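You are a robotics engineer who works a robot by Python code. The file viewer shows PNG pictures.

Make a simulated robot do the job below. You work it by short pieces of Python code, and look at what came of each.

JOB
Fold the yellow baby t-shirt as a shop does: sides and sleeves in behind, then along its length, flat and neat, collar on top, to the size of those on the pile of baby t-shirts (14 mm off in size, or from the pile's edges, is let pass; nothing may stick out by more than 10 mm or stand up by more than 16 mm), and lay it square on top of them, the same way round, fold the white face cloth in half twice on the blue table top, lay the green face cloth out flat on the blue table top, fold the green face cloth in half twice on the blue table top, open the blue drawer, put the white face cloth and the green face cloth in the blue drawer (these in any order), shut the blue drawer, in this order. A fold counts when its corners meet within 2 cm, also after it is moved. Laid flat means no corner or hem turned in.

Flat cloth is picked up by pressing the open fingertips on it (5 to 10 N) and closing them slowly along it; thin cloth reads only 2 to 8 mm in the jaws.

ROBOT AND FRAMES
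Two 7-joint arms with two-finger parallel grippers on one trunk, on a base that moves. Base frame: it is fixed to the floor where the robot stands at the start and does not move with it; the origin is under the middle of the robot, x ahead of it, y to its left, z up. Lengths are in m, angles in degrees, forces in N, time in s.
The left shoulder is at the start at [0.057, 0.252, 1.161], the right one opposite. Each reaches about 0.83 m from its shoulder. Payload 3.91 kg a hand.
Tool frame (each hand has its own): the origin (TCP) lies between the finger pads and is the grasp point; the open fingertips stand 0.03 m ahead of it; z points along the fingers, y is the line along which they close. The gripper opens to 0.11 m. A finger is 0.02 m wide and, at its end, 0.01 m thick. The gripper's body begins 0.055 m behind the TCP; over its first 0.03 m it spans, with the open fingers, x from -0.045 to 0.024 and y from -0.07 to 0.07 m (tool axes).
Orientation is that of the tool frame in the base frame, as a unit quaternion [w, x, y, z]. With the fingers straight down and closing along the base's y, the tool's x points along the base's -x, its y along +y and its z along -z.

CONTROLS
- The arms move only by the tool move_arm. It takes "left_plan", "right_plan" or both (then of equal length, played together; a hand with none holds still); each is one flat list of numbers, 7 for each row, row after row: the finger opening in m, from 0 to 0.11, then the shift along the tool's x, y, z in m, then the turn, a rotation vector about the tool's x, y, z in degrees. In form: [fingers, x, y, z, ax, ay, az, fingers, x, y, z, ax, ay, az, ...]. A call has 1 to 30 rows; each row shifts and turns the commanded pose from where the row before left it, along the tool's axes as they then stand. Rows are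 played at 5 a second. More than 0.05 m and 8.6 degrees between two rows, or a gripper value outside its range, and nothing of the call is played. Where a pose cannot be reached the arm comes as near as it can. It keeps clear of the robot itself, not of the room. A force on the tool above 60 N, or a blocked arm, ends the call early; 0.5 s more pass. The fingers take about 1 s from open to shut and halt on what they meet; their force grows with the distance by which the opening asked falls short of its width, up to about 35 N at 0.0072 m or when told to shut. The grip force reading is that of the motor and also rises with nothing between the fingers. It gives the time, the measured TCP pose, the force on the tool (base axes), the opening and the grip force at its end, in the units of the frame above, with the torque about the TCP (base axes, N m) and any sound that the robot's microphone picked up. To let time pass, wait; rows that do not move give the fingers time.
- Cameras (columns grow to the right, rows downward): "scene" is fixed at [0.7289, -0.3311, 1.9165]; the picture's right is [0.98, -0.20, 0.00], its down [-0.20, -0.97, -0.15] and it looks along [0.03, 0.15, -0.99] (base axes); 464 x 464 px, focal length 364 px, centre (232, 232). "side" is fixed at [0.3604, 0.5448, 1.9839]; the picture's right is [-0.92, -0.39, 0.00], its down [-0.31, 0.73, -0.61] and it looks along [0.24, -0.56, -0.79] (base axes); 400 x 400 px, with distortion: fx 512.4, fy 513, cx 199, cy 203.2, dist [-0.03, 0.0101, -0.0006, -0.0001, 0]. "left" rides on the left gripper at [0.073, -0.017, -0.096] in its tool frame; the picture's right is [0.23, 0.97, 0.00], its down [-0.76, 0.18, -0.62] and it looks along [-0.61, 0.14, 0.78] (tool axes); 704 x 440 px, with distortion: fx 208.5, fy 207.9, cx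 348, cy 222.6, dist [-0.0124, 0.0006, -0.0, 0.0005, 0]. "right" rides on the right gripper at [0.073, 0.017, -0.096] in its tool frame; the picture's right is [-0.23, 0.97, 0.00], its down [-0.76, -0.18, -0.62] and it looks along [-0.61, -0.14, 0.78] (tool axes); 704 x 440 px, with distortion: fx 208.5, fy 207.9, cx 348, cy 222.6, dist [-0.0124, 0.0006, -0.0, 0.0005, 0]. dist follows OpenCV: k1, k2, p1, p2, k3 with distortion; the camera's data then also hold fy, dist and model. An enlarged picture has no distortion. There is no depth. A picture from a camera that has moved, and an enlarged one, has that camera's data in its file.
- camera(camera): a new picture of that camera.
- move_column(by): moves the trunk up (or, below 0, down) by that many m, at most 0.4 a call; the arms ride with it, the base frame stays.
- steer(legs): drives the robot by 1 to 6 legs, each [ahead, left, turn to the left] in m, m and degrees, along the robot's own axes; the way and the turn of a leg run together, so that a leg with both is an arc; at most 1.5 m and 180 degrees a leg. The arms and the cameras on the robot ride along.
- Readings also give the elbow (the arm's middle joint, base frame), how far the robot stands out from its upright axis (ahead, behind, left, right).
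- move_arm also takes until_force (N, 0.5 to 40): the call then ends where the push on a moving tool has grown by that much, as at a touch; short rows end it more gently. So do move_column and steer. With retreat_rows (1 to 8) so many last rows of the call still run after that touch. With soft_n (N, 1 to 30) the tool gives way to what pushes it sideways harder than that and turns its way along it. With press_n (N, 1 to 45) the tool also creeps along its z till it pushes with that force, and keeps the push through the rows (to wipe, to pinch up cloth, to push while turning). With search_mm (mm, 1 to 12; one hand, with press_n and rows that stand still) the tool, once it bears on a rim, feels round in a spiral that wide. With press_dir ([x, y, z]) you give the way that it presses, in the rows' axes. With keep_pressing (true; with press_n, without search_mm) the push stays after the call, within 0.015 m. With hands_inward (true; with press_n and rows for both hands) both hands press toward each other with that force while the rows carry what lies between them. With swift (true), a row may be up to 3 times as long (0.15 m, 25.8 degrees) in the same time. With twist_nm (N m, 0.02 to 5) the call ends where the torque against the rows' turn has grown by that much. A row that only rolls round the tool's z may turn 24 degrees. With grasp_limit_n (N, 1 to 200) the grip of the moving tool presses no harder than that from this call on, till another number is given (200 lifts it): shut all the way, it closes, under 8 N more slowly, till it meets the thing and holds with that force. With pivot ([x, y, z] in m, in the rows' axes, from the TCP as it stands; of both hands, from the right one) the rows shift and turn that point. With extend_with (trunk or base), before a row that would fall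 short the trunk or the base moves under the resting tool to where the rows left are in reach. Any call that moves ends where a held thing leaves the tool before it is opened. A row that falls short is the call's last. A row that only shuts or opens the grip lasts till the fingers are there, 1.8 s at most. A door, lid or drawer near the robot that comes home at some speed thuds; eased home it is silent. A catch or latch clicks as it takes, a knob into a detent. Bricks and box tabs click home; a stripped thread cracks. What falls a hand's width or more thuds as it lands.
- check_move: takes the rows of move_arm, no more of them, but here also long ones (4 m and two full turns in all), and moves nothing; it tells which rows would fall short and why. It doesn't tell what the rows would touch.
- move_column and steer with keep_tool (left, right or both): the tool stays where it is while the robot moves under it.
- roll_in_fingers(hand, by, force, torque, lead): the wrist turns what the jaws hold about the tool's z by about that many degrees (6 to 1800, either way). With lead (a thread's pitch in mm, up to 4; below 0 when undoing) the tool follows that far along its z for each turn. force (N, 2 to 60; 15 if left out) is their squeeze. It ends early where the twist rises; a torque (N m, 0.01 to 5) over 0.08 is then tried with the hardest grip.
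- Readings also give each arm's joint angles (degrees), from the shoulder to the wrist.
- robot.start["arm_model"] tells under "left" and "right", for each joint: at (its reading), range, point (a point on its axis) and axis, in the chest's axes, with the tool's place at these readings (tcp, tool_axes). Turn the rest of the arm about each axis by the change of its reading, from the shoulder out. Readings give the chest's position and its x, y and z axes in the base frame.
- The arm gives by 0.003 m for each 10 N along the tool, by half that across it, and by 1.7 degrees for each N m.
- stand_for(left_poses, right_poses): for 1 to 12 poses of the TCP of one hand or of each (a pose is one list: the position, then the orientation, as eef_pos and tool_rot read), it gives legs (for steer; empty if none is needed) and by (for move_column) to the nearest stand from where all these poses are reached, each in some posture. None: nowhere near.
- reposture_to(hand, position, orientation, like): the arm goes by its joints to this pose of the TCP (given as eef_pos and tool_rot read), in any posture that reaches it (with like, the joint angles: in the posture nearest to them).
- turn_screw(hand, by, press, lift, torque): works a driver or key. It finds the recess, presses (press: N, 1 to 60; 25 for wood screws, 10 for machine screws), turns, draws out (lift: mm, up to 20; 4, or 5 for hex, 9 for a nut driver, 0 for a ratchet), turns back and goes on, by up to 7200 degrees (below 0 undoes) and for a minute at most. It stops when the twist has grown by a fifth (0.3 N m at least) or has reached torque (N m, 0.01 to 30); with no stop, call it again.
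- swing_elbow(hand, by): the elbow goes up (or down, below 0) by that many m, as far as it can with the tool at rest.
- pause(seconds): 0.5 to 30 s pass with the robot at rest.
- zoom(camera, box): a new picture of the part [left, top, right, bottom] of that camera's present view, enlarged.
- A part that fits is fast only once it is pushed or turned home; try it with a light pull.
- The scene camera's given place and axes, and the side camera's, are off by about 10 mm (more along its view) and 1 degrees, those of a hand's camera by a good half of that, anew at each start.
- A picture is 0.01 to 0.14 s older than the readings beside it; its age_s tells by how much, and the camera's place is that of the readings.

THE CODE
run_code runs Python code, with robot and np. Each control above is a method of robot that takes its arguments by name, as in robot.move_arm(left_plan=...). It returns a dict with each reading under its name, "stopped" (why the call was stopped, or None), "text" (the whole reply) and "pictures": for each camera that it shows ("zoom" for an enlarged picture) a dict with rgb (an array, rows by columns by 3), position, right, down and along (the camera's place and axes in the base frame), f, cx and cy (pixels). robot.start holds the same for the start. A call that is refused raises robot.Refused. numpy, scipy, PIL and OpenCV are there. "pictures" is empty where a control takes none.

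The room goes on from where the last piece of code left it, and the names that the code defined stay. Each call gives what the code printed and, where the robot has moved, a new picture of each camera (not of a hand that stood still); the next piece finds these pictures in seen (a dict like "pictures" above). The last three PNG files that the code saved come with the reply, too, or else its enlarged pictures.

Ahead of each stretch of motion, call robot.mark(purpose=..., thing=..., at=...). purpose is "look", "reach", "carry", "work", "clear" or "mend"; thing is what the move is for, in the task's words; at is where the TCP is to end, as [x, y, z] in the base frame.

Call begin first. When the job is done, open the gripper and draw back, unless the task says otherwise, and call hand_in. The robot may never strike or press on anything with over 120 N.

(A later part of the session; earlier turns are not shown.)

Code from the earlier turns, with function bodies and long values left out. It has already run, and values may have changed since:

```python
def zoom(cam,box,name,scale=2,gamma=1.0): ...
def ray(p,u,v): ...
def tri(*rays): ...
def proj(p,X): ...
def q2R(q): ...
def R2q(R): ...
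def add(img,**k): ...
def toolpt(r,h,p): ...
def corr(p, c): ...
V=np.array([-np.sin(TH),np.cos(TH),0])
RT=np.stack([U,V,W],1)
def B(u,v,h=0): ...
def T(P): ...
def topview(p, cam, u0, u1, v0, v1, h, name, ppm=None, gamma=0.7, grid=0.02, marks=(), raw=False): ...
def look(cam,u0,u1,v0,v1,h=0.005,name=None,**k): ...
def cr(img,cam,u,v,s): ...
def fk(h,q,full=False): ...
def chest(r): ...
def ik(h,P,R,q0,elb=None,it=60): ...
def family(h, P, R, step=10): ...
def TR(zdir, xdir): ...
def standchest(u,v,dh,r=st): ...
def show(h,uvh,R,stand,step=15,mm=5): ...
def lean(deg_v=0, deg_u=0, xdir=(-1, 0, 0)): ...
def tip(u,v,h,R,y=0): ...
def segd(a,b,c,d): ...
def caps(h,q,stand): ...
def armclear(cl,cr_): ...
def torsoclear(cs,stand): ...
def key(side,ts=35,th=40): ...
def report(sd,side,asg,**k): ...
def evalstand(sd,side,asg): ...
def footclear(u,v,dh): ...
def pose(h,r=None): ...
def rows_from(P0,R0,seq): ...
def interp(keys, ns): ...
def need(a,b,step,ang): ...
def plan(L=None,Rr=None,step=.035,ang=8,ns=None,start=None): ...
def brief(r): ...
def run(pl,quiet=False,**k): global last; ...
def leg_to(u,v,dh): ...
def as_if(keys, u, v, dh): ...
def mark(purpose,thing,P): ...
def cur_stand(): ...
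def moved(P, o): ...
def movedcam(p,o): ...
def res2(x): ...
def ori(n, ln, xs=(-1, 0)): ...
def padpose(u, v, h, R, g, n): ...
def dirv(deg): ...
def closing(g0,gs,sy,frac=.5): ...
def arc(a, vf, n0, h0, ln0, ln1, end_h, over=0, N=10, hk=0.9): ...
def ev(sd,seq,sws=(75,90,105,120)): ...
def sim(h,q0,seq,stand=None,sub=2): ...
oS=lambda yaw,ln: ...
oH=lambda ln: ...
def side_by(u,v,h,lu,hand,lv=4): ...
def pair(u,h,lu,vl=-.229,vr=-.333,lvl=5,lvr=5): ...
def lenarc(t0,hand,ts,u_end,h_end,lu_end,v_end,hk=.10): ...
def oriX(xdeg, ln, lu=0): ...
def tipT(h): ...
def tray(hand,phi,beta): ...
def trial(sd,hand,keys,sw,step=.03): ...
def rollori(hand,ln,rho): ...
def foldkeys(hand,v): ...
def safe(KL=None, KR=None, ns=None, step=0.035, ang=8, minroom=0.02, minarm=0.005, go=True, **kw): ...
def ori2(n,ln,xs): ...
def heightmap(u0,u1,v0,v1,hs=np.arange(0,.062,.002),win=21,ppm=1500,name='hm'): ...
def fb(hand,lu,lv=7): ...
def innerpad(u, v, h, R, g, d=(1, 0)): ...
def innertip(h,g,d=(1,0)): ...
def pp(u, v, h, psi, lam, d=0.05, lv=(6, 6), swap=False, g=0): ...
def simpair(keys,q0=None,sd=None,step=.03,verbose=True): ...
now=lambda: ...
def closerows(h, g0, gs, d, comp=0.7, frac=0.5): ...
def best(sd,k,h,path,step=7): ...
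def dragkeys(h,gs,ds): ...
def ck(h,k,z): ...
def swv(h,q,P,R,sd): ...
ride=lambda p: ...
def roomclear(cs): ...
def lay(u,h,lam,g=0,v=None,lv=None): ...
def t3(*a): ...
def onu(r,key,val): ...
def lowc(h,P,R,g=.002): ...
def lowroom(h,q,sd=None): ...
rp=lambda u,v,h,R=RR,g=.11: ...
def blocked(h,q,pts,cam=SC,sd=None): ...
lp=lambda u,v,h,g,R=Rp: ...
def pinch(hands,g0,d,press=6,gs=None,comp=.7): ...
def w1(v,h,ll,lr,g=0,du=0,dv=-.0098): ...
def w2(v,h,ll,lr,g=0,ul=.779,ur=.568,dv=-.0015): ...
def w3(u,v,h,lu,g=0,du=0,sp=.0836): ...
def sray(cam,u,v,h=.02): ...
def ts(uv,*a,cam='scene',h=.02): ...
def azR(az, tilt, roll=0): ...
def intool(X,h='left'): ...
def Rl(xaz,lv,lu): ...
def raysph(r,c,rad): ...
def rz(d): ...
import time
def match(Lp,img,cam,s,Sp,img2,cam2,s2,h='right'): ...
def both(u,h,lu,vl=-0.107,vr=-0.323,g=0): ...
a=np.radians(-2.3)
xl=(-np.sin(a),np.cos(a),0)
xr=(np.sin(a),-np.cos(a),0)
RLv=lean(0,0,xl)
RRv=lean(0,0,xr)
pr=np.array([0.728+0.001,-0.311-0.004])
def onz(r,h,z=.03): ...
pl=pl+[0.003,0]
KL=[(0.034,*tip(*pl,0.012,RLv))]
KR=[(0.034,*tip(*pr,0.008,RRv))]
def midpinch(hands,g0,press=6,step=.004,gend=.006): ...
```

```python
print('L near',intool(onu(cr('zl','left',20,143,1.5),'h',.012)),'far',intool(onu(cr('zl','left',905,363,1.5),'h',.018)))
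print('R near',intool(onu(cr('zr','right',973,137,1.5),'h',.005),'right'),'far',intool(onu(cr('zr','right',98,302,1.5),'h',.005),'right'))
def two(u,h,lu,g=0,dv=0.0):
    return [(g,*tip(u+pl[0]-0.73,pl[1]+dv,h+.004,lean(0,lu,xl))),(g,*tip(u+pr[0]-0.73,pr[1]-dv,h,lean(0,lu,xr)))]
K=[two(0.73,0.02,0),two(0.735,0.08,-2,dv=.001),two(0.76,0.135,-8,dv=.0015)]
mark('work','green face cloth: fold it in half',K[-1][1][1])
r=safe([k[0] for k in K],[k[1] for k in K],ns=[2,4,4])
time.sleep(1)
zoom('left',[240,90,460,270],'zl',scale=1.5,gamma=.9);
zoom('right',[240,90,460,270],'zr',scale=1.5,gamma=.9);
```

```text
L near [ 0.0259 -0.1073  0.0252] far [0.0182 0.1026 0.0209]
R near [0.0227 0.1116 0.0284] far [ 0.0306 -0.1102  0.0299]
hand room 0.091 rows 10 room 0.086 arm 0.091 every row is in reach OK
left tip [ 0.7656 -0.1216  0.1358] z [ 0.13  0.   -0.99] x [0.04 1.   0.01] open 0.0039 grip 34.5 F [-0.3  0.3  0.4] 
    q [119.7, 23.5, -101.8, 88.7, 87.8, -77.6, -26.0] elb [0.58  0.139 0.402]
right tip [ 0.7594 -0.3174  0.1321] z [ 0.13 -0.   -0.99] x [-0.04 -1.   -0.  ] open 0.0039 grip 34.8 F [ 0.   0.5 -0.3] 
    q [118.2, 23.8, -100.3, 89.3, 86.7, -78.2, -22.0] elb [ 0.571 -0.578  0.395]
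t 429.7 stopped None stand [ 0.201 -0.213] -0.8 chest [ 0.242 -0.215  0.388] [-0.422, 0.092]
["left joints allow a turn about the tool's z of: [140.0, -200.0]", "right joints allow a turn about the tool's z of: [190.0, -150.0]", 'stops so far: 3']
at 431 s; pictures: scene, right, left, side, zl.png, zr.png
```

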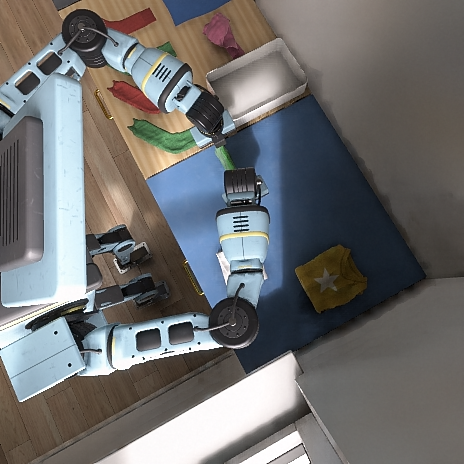

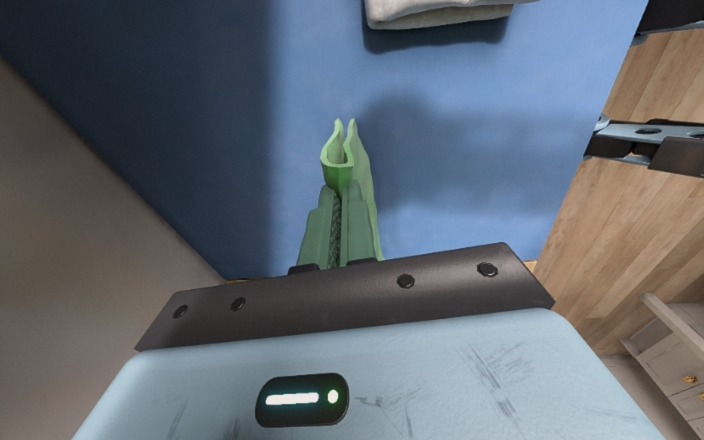

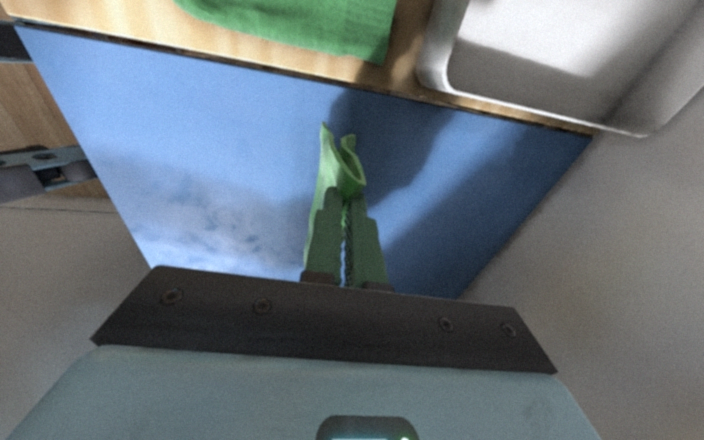

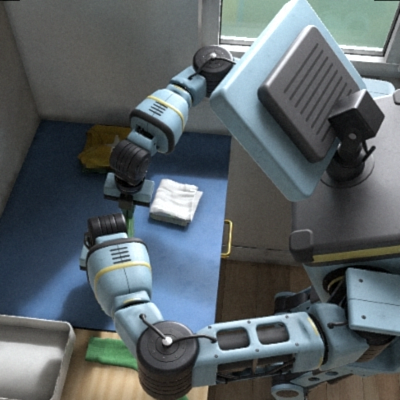

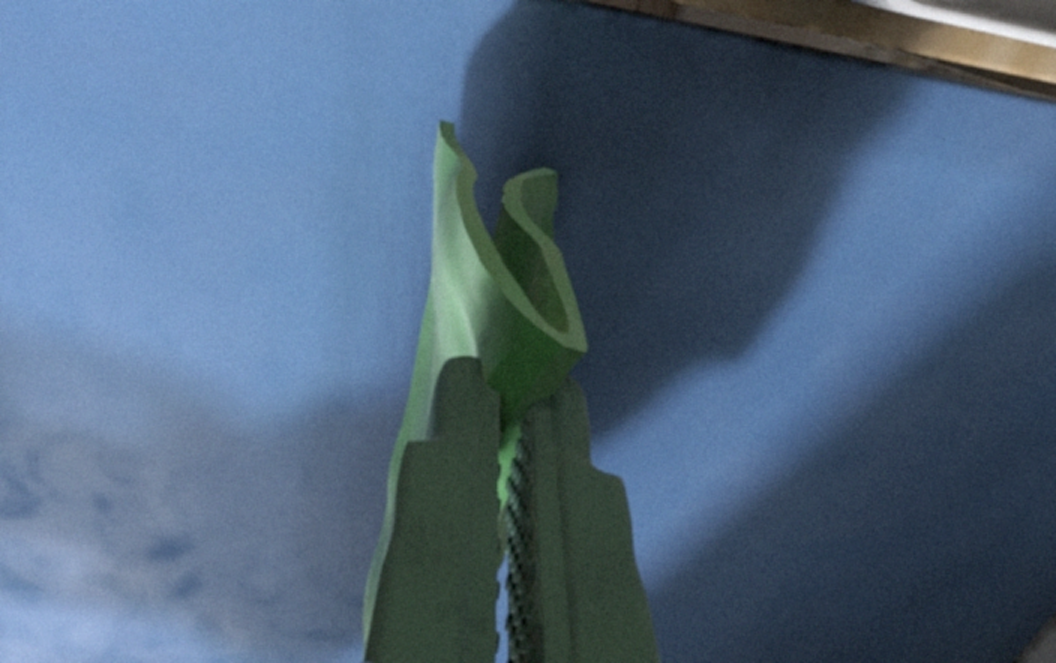

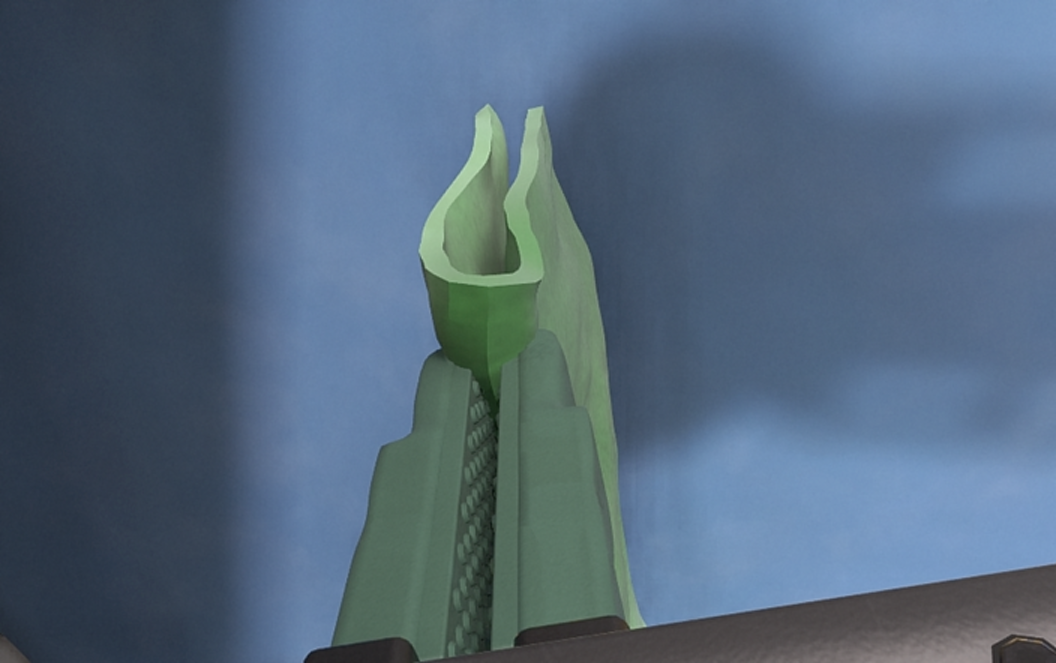

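```python
K=[two(0.762,0.108,-12,dv=.0015),two(0.735,0.085,-22,dv=.0015),two(0.68,0.04,-38,dv=.0015),two(0.635,0.0145,-46,dv=.0015)]
mark('work','green face cloth: fold it in half',K[-1][1][1])
r=safe([k[0] for k in K],[k[1] for k in K],ns=[3,3,4,4])
if r is not None and not r['stopped']:
    K=[two(0.638,0.019,-46,g=0.018,dv=.0015),two(0.612,0.019,-46,g=0.02,dv=.0015),two(0.595,0.032,-43,g=0.024),two(0.59,0.068,-30,g=0.034)]
    mark('clear','green face cloth',K[-1][1][1])
    r=safe([k[0] for k in K],[k[1] for k in K],ns=[2,3,2,3])
look('scene',0.54,0.84,-0.38,-0.06,h=0.006,name='a1',gamma=.9);
zoom('left',[300,110,460,290],'zl',scale=1.5,gamma=.9);
zoom('right',[220,110,380,290],'zr',scale=1.5,gamma=.9);
```

```text
hand room 0.027 rows 14 room 0.053 arm 0.095 every row is in reach OK
left tip [ 0.64   -0.1212  0.0177] z [ 0.72  0.   -0.69] x [0.02 1.   0.02] open 0.0039 grip 35.6 F [-1.7 -0.9  0.6] 
    q [103.4, 23.4, -123.6, 126.6, 15.8, -90.2, 30.6] elb [0.571 0.143 0.303]
right tip [ 0.6339 -0.3165  0.0133] z [ 0.72  0.   -0.69] x [-0.02 -1.   -0.02] open 0.0036 grip 34.8 F [ 0.1  0.2 -0.1] 
    q [101.3, 24.5, -122.9, 126.9, 13.1, -90.1, 31.7] elb [ 0.556 -0.586  0.292]
t 435.0 stopped None stand [ 0.201 -0.213] -0.8 chest [ 0.242 -0.215  0.388] [-0.422, 0.092]
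["left joints allow a turn about the tool's z of: [230.0, -240.0]", "right joints allow a turn about the tool's z of: [230.0, -230.0]", 'stops so far: 3']
hand room 0.029 rows 10 room 0.055 arm 0.092 every row is in reach OK
left tip [ 0.5947 -0.1234  0.0727] z [ 0.5  -0.01 -0.87] x [0.03 1.   0.01] open 0.0344 grip 0.0 F [-1.4 -0.3 -0.2] 
    q [109.5, 27.8, -111.5, 135.9, 41.6, -89.0, 23.7] elb [0.57  0.163 0.342]
right tip [ 0.5892 -0.3149  0.0681] z [ 0.5   0.   -0.87] x [-0.03 -1.   -0.02] open 0.0339 grip 0.0 F [ 0.1 -0.  -0.2] 
    q [107.4, 28.6, -110.7, 136.2, 40.0, -89.5, 25.3] elb [ 0.557 -0.605  0.332]
t 437.5 stopped None stand [ 0.201 -0.213] -0.8 chest [ 0.242 -0.215  0.389] [-0.422, 0.092]
["left joints allow a turn about the tool's z of: [230.0, -200.0]", "right joints allow a turn about the tool's z of: [200.0, -240.0]", 'stops so far: 3']
at 437 s; pictures: scene, right, left, side, a1.png, zl.png, zr.png
```

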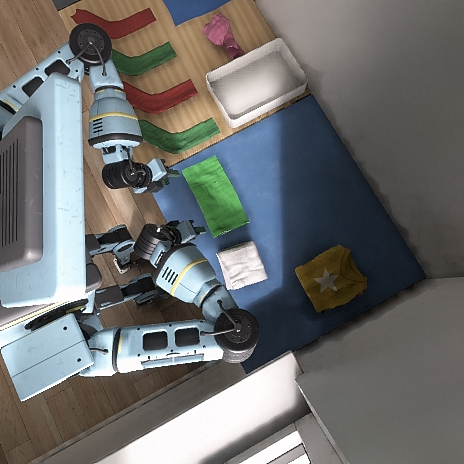

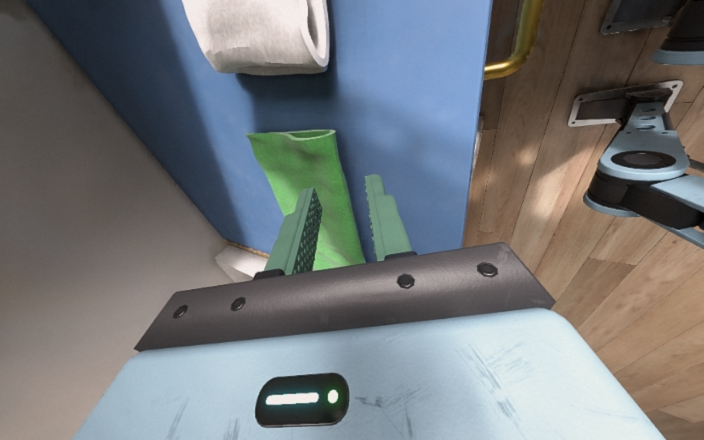

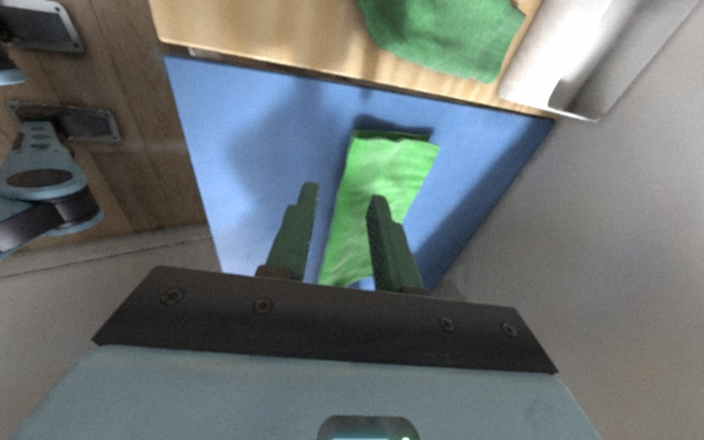

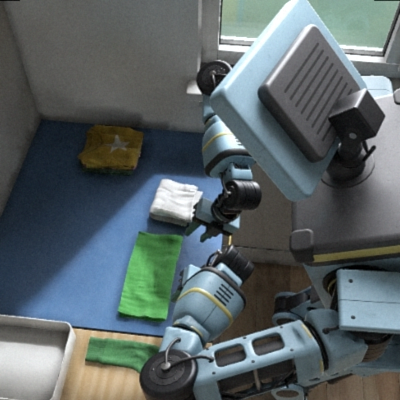

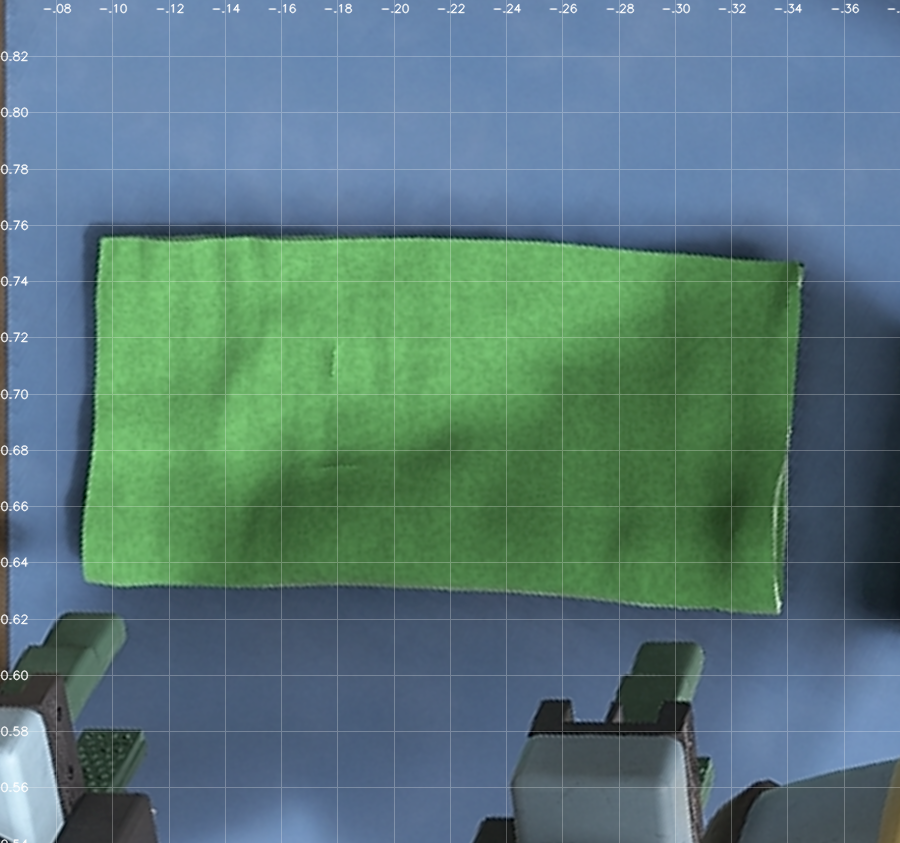

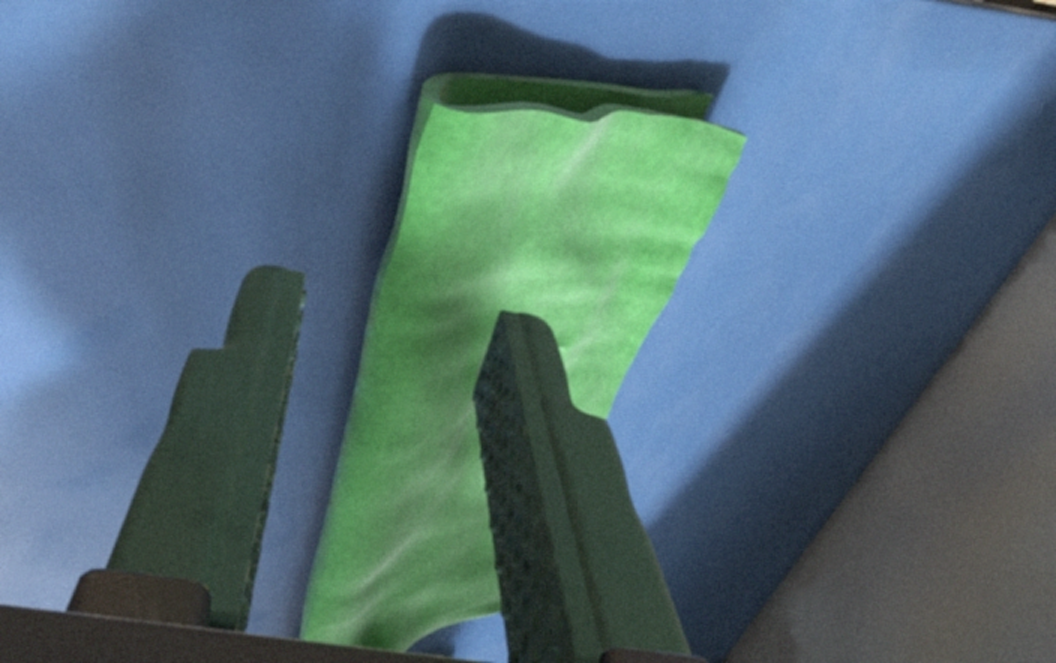

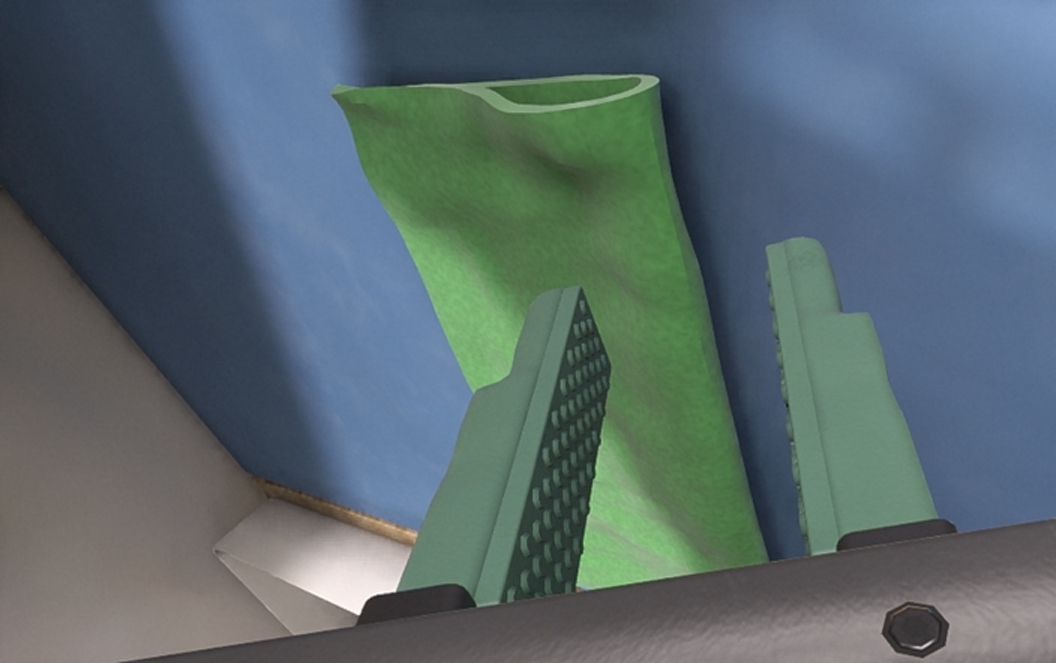

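```python
print(onu(cr('zl','left',712,95,1.5),'h',.009),onu(cr('zl','left',745,137,1.5),'h',.021))
k0=now()
c=np.array([0.691,-0.2238])
K=[pp(0.63,-0.22,0.085,-25,-18,d=.085,lv=(3,3),g=.04),pp(0.675,-0.222,0.065,-62,-6,d=.06,lv=(6,6),g=.04),pp(*c,0.026,-93,0,d=.0425,lv=(6,6),g=.04)]
K2=[pp(*c,0.008,-93,0,d=.0425),pp(0.70,-0.224,0.135,-93,0,d=.0425),pp(0.72,-0.222,0.137,-45,-4,d=.0425),pp(0.74,-0.22,0.135,0,-8,d=.0425),pp(0.70,-0.22,0.08,0,-22,d=.0425),pp(0.60,-0.22,0.016,0,-46,d=.0425),pp(0.555,-0.22,0.03,0,-43,d=.0425)]
simpair([k0]+K+K2);
```

```text
[ 0.7446 -0.1002  0.009 ] [ 0.7529 -0.109   0.021 ]
1 n 4 err 0.000 0.000 arm 0.092 room 0.117 torso 0.110 [ 118   32 -109  118   68  -63  -23] [106  25 -99 127  60 -94  37]
2 n 5 err 0.000 0.000 arm 0.055 room 0.125 torso 0.087 [ 114   16 -106   82   98  -68  -88] [ 98  19 -90 110  66 -93  63]
3 n 4 err 0.000 0.000 arm 0.009 room 0.100 torso 0.057 [ 109    2 -107   64   99  -75 -122] [ 92  14 -87  98  62 -90  86]
4 n 1 err 0.000 0.000 arm 0.009 room 0.082 torso 0.056 [ 108    2 -108   62   98  -74 -123] [ 90  14 -88  97  60 -88  86]
5 n 5 err 0.000 0.000 arm 0.006 room 0.095 torso 0.054 [ 119    4 -102   66  104  -84 -122] [101  14 -79 101  72 -99  87]
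6 n 7 err 0.000 0.000 arm 0.010 room 0.148 torso 0.057 [ 121   15 -104   79  104  -74  -73] [104  19 -82 100  75 -93  33]
7 n 6 err 0.000 0.000 arm 0.015 room 0.146 torso 0.083 [ 126   19 -110   92   95  -65  -18] [106  21 -84  92  77 -85 -21]
8 n 3 err 0.000 0.000 arm 0.018 room 0.108 torso 0.090 [ 126   19 -120  110   66  -58   11] [101  25 -92 110  54 -80  -4]
9 n 5 err 0.000 0.000 arm 0.013 room 0.054 torso 0.069 [ 111    6 -132  127   23  -91   50] [  88   21 -112  127    7  -97   22]
10 n 2 err 0.000 0.000 arm 0.013 room 0.063 torso 0.066 [ 110    5 -130  134   26  -97   52] [  86   20 -111  134    9 -104   23]
at 437 s; pictures: none, as the robot has not moved
```

```python
LV=(8,7)
K=[pp(0.63,-0.22,0.085,-25,-18,d=.085,lv=(3,3),g=.04),pp(0.675,-0.222,0.065,-62,-6,d=.06,lv=LV,g=.04),pp(*c,0.032,-93,0,d=.0425,lv=LV,g=.04)]
mark('reach','green face cloth: its middle',K[-1][1][1])
r=safe([k[0] for k in K],[k[1] for k in K],ns=[4,5,5])
zoom('left',[140,90,560,300],'zl',scale=1.5,gamma=.9);
zoom('right',[140,90,560,300],'zr',scale=1.5,gamma=.9);
```

```text
hand room 0.111 rows 14 room 0.106 arm 0.016 every row is in reach OK
left tip [ 0.7341 -0.2254  0.0348] z [-0.14  0.01 -0.99] x [ 0.99 -0.05 -0.14] open 0.0403 grip 0.1 F [0.8 0.4 0.3] 
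    q [107.9, 1.8, -104.3, 61.0, 97.9, -78.8, -124.2] elb [0.592 0.014 0.336]
right tip [ 0.6495 -0.2216  0.0329] z [ 0.12 -0.   -0.99] x [-0.99  0.06 -0.13] open 0.04 grip 0.0 F [-0.1 -0.1 -0.1] 
    q [92.0, 14.2, -87.0, 99.6, 61.1, -90.5, 87.0] elb [ 0.562 -0.523  0.257]
t 440.8 stopped None stand [ 0.201 -0.213] -0.8 chest [ 0.241 -0.215  0.389] [-0.422, 0.092]
["left joints allow a turn about the tool's z of: [40.0, -300.0]", "right joints allow a turn about the tool's z of: [110.0, -260.0]", 'stops so far: 3']
at 441 s; pictures: scene, right, left, side, zl.png, zr.png
```

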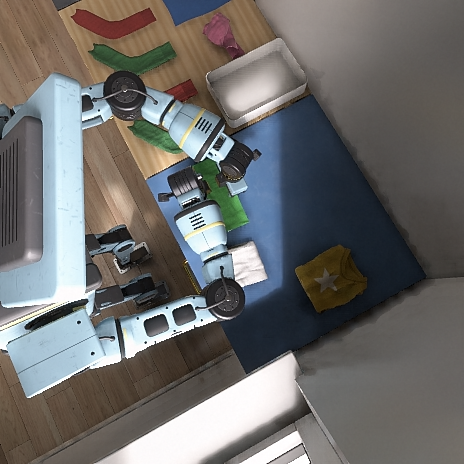

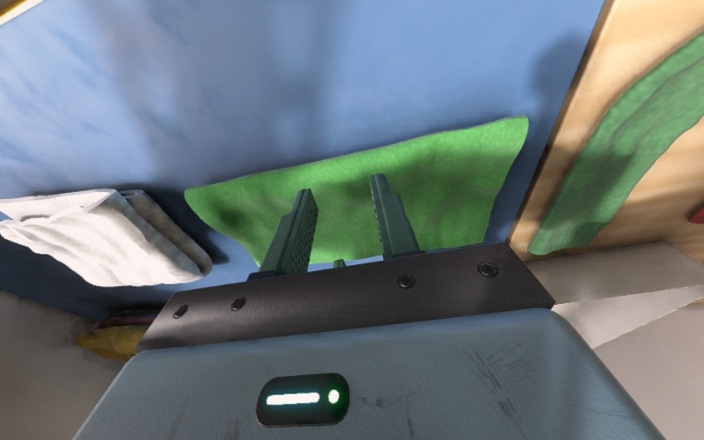

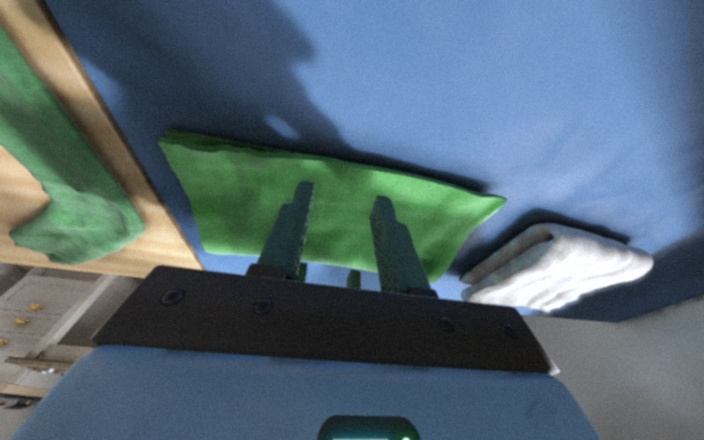

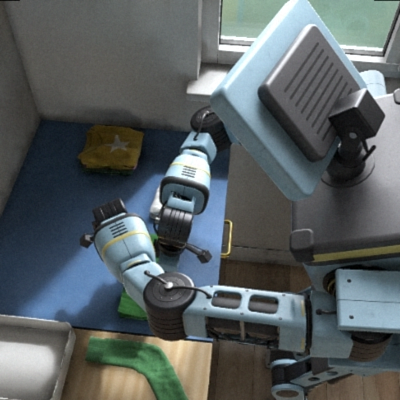

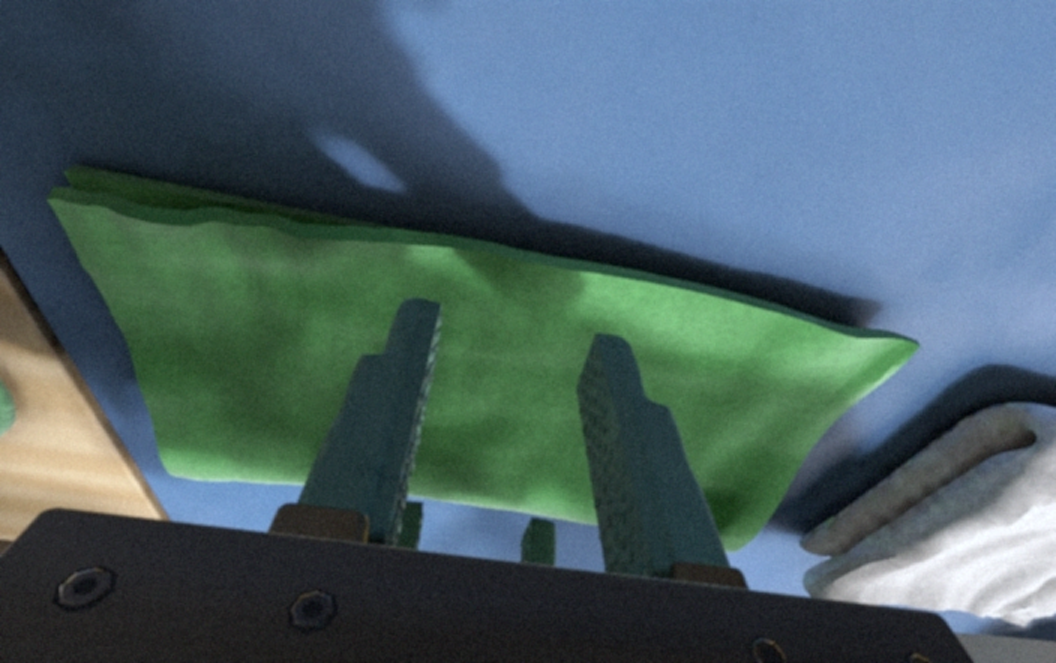

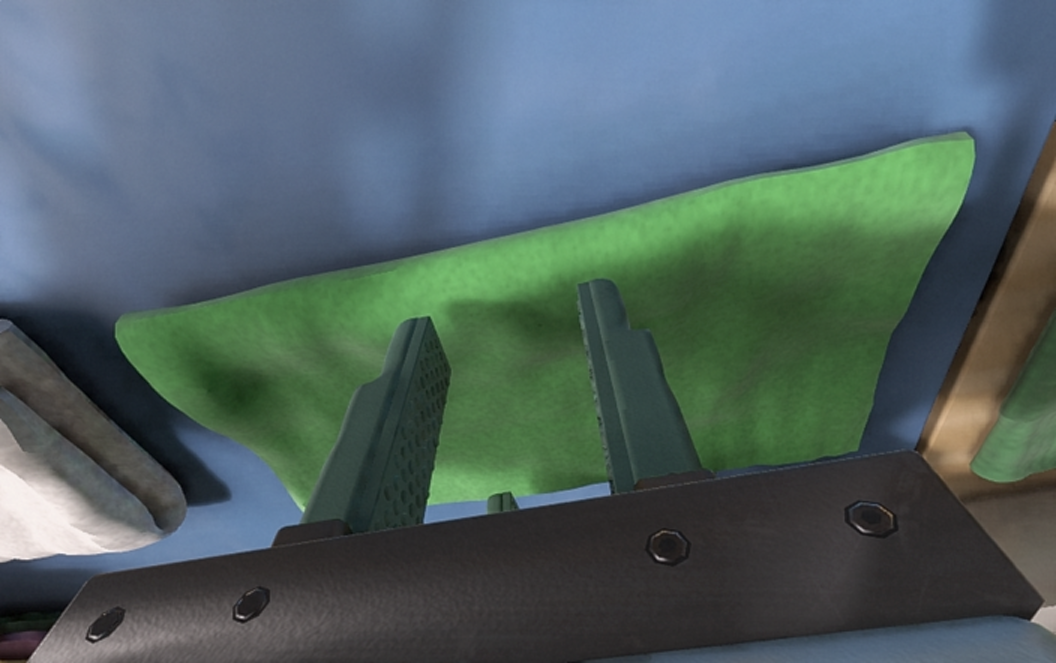

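```python
def rel(X,h): 
    t=tipT(h);a=np.radians(-3);d=X-t;return np.array([d[0]*np.cos(a)+d[1]*np.sin(a),-d[0]*np.sin(a)+d[1]*np.cos(a),X[2]]).round(4)
print('L: left bottom',rel(onu(cr('zl','left',67,172,1.5),'h',.008),'left'),'left top',rel(onu(cr('zl','left',50,195,1.5),'h',.019),'left'),'right top',rel(onu(cr('zl','left',917,346,1.5),'h',.016),'left'),'edge',rel(onu(cr('zl','left',520,257,1.5),'h',.011),'left'))
print('R: left',rel(onu(cr('zr','right',973,142,1.5),'h',.011),'right'),'right',rel(onu(cr('zr','right',116,327,1.5),'h',.008),'right'),'edge',rel(onu(cr('zr','right',520,232,1.5),'h',.006),'right'))
print('fold corners by both',t3(('zl','left',170,472,1.5),('zr','right',973,142,1.5)),t3(('zl','left',740,549,1.5),('zr','right',116,327,1.5)))
```

```text
L: left bottom [0.0084 0.1211 0.008 ] left top [0.0077 0.1188 0.019 ] right top [ 0.0139 -0.1267  0.016 ] edge [0.0131 0.0004 0.011 ]
R: left [-0.0132  0.1282  0.011 ] right [-0.0155 -0.1303  0.008 ] edge [-0.015   0.0066  0.006 ]
fold corners by both (array([ 0.6357, -0.1029,  0.0235]), array([0.0004, 0.0004])) (array([ 0.6236, -0.3459,  0.0201]), array([0.0054, 0.0054]))
at 441 s; pictures: none, as the robot has not moved
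```

```python
Kp=pp(0.69,-0.2268,0.012,-93.5,0,d=.0415,lv=LV,g=.04)
Kp=[(Kp[0][0],*tip(0.7315,-0.2308,0.016,Kp[0][2])),(Kp[1][0],*tip(0.6485,-0.2226,0.012,Kp[1][2]))]
mark('work','green face cloth: pinch its middle',Kp[1][1])
r=safe([Kp[0]],[Kp[1]],ns=[3])
r=midpinch(('left','right'),0.04,press=7,step=.004,gend=.011)
zoom('left',[140,90,560,300],'zl',scale=1.5,gamma=.8);
zoom('right',[140,90,560,300],'zr',scale=1.5,gamma=.9);
```

```text
hand room 0.091 rows 3 room 0.086 arm 0.011 every row is in reach OK
left tip [ 0.731  -0.2308  0.0164] z [-0.14  0.01 -0.99] x [ 0.99 -0.06 -0.14] open 0.0403 grip 0.1 F [ 0.6  0.3 -0.1] 
    q [106.9, 0.3, -106.4, 59.3, 98.5, -76.8, -124.8] elb [0.591 0.006 0.328]
right tip [ 0.6482 -0.2226  0.0115] z [ 0.12 -0.01 -0.99] x [-0.99  0.06 -0.12] open 0.04 grip 0.0 F [-0.2 -0.   0.6] 
    q [90.2, 14.2, -88.1, 98.3, 59.1, -88.8, 86.9] elb [ 0.558 -0.523  0.245]
t 441.9 stopped None stand [ 0.201 -0.213] -0.8 chest [ 0.241 -0.215  0.388] [-0.422, 0.092]
["left joints allow a turn about the tool's z of: [40.0, -300.0]", "right joints allow a turn about the tool's z of: [120.0, -270.0]", 'stops so far: 3']
left pressed [ 0.7305 -0.2306  0.0115] F [1.4 0.1 7. ]
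right pressed [ 0.6481 -0.2226  0.007 ] F [-1.2 -0.2  7.2]
left tip [ 0.7297 -0.2312  0.0116] z [-0.13  0.01 -0.99] x [ 0.99 -0.06 -0.13] open 0.0076 grip 20.2 F [-0.4 -0.7  7.7] 
    q [106.1, 0.6, -106.0, 59.6, 97.7, -76.1, -124.7] elb [0.59  0.008 0.324]
right tip [ 0.6485 -0.2221  0.0076] z [ 0.13 -0.01 -0.99] x [-0.99  0.06 -0.13] open 0.0076 grip 24.0 F [1.7 0.2 6.1] 
    q [89.7, 14.0, -88.2, 97.8, 58.3, -88.6, 86.6] elb [ 0.557 -0.522  0.243]
t 446.9 stopped None stand [ 0.201 -0.213] -0.8 chest [ 0.241 -0.215  0.388] [-0.422, 0.092]
["left joints allow a turn about the tool's z of: [40.0, -300.0]", "right joints allow a turn about the tool's z of: [120.0, -270.0]", 'stops so far: 3']
at 447 s; pictures: scene, right, left, side, zl.png, zr.png
```

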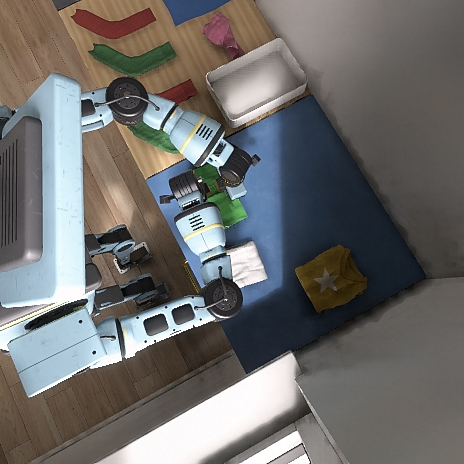

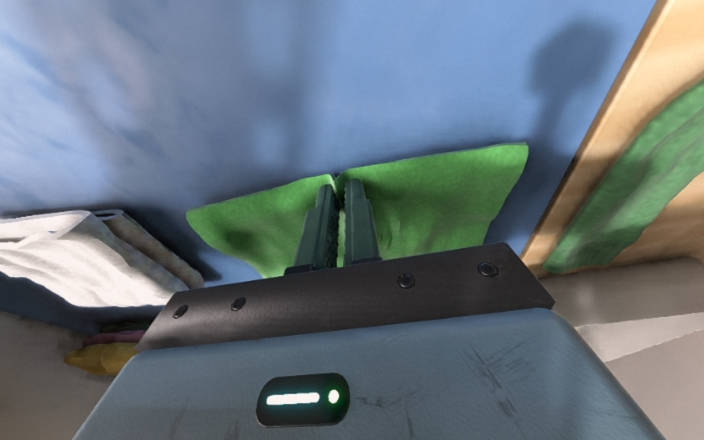

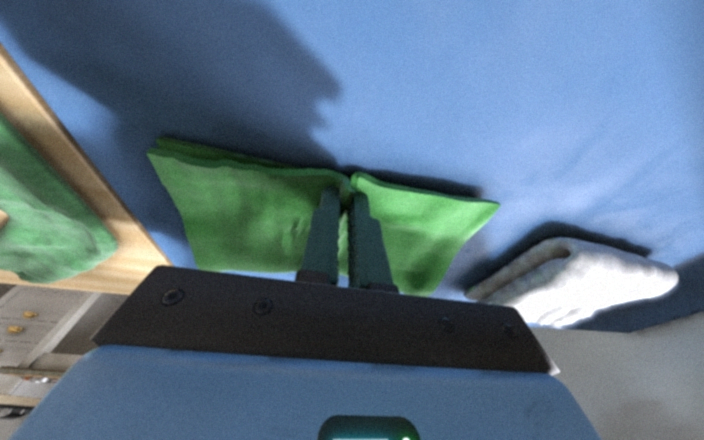

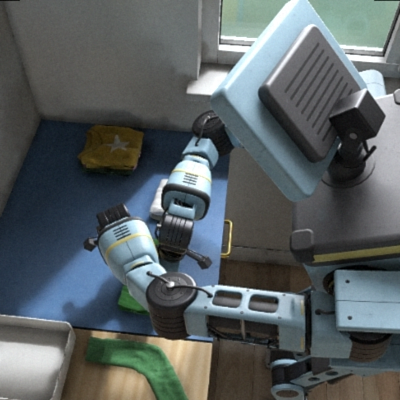

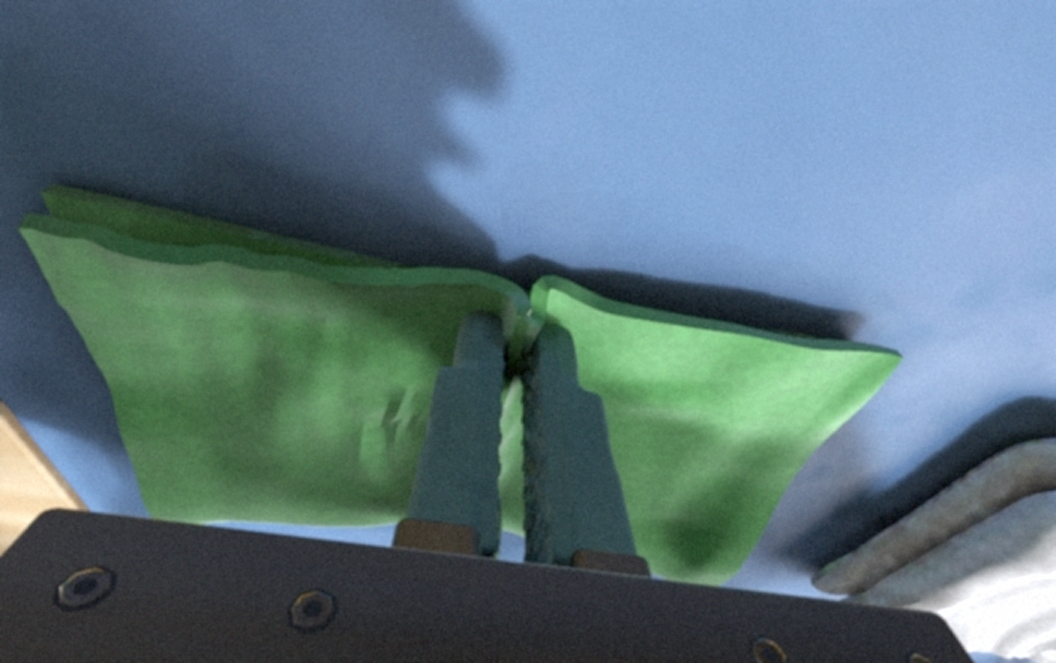

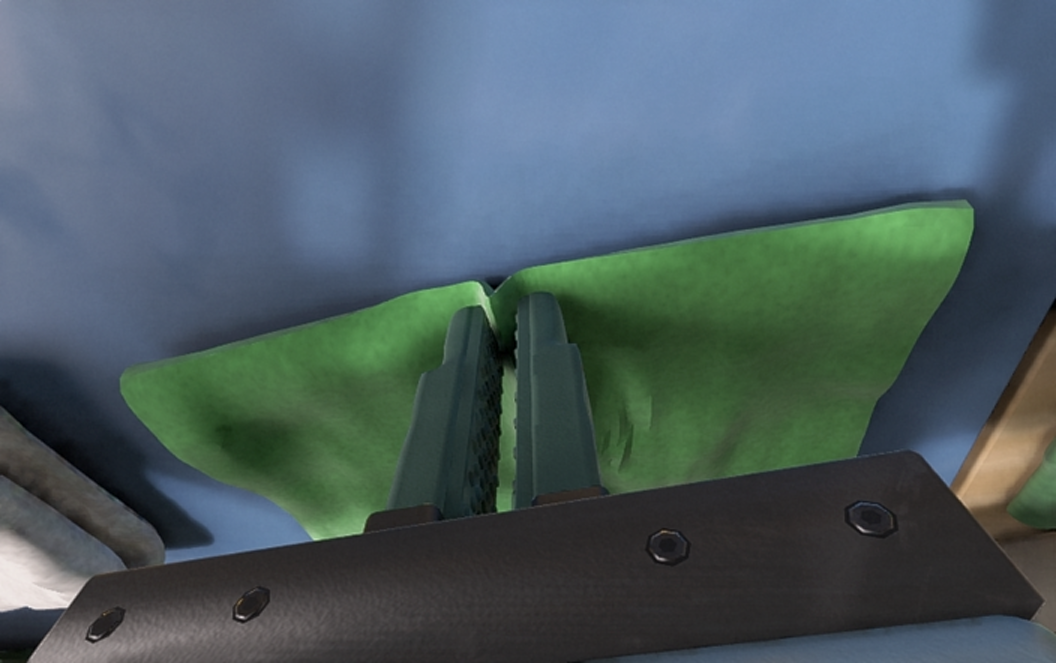

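```python
print('L: left bottom',rel(onu(cr('zl','left',43,192,1.5),'h',.008),'left'),'left top',rel(onu(cr('zl','left',21,224,1.5),'h',.019),'left'),'right top',rel(onu(cr('zl','left',900,355,1.5),'h',.016),'left'))
print('R: left',rel(onu(cr('zr','right',972,208,1.5),'h',.017),'right'),'right',rel(onu(cr('zr','right',121,380,1.5),'h',.015),'right'))
def ppo(u,v,h,psi,lam,f=0,g=0,d=.041):
    # f: share of the told offset between the hands that was found at the pinch
    k=pp(u,v,h,psi,lam,d=d,lv=LV,g=g);o=f*0.0017*V
    return [(g,k[0][1]-o,k[0][2]),(g,k[1][1]+o,k[1][2])]
K=[ppo(0.689,-0.2267,0.025,-93.5,0,1),ppo(0.69,-0.2267,0.09,-93,0,1),ppo(0.70,-0.225,0.135,-85,0,1),ppo(0.72,-0.222,0.138,-45,-4,.5),ppo(0.735,-0.22,0.132,0,-8)]
mark('work','green face cloth: fold it in half again',K[-1][1][1])
r=safe([k[0] for k in K],[k[1] for k in K],ns=[2,4,3,6,7])
time.sleep(1)
zoom('left',[250,100,440,250],'zl',scale=1.5,gamma=.8);
zoom('right',[250,100,440,250],'zr',scale=1.5,gamma=.9);
```

```text
L: left bottom [0.0176 0.1085 0.008 ] left top [0.016  0.1067 0.019 ] right top [ 0.023  -0.1006  0.016 ]
R: left [-0.0137  0.1088  0.017 ] right [-0.0164 -0.109   0.015 ]
hand room 0.094 rows 22 room 0.089 arm 0.011 every row is in reach OK
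left tip [ 0.7363 -0.179   0.1326] z [ 0.14 -0.13 -0.98] x [ 0.02  0.99 -0.13] open 0.0062 grip 16.3 F [-0.6 -0.   0. ] 
    q [123.4, 20.7, -107.1, 93.7, 92.2, -66.0, -17.1] elb [0.583 0.124 0.42 ]
right tip [ 0.7368 -0.261   0.1277] z [ 0.13  0.12 -0.98] x [ 0.02 -0.99 -0.12] open 0.0067 grip 21.0 F [-0.3  0.2 -0.4] 
    q [105.1, 21.4, -83.4, 92.3, 76.9, -84.4, -21.0] elb [ 0.573 -0.565  0.33 ]
t 451.8 stopped None stand [ 0.201 -0.213] -0.8 chest [ 0.242 -0.215  0.387] [-0.422, 0.092]
["left joints allow a turn about the tool's z of: [150.0, -140.0]", "right joints allow a turn about the tool's z of: [150.0, -150.0]", 'stops so far: 3']
at 453 s; pictures: scene, right, left, side, zl.png, zr.png
```

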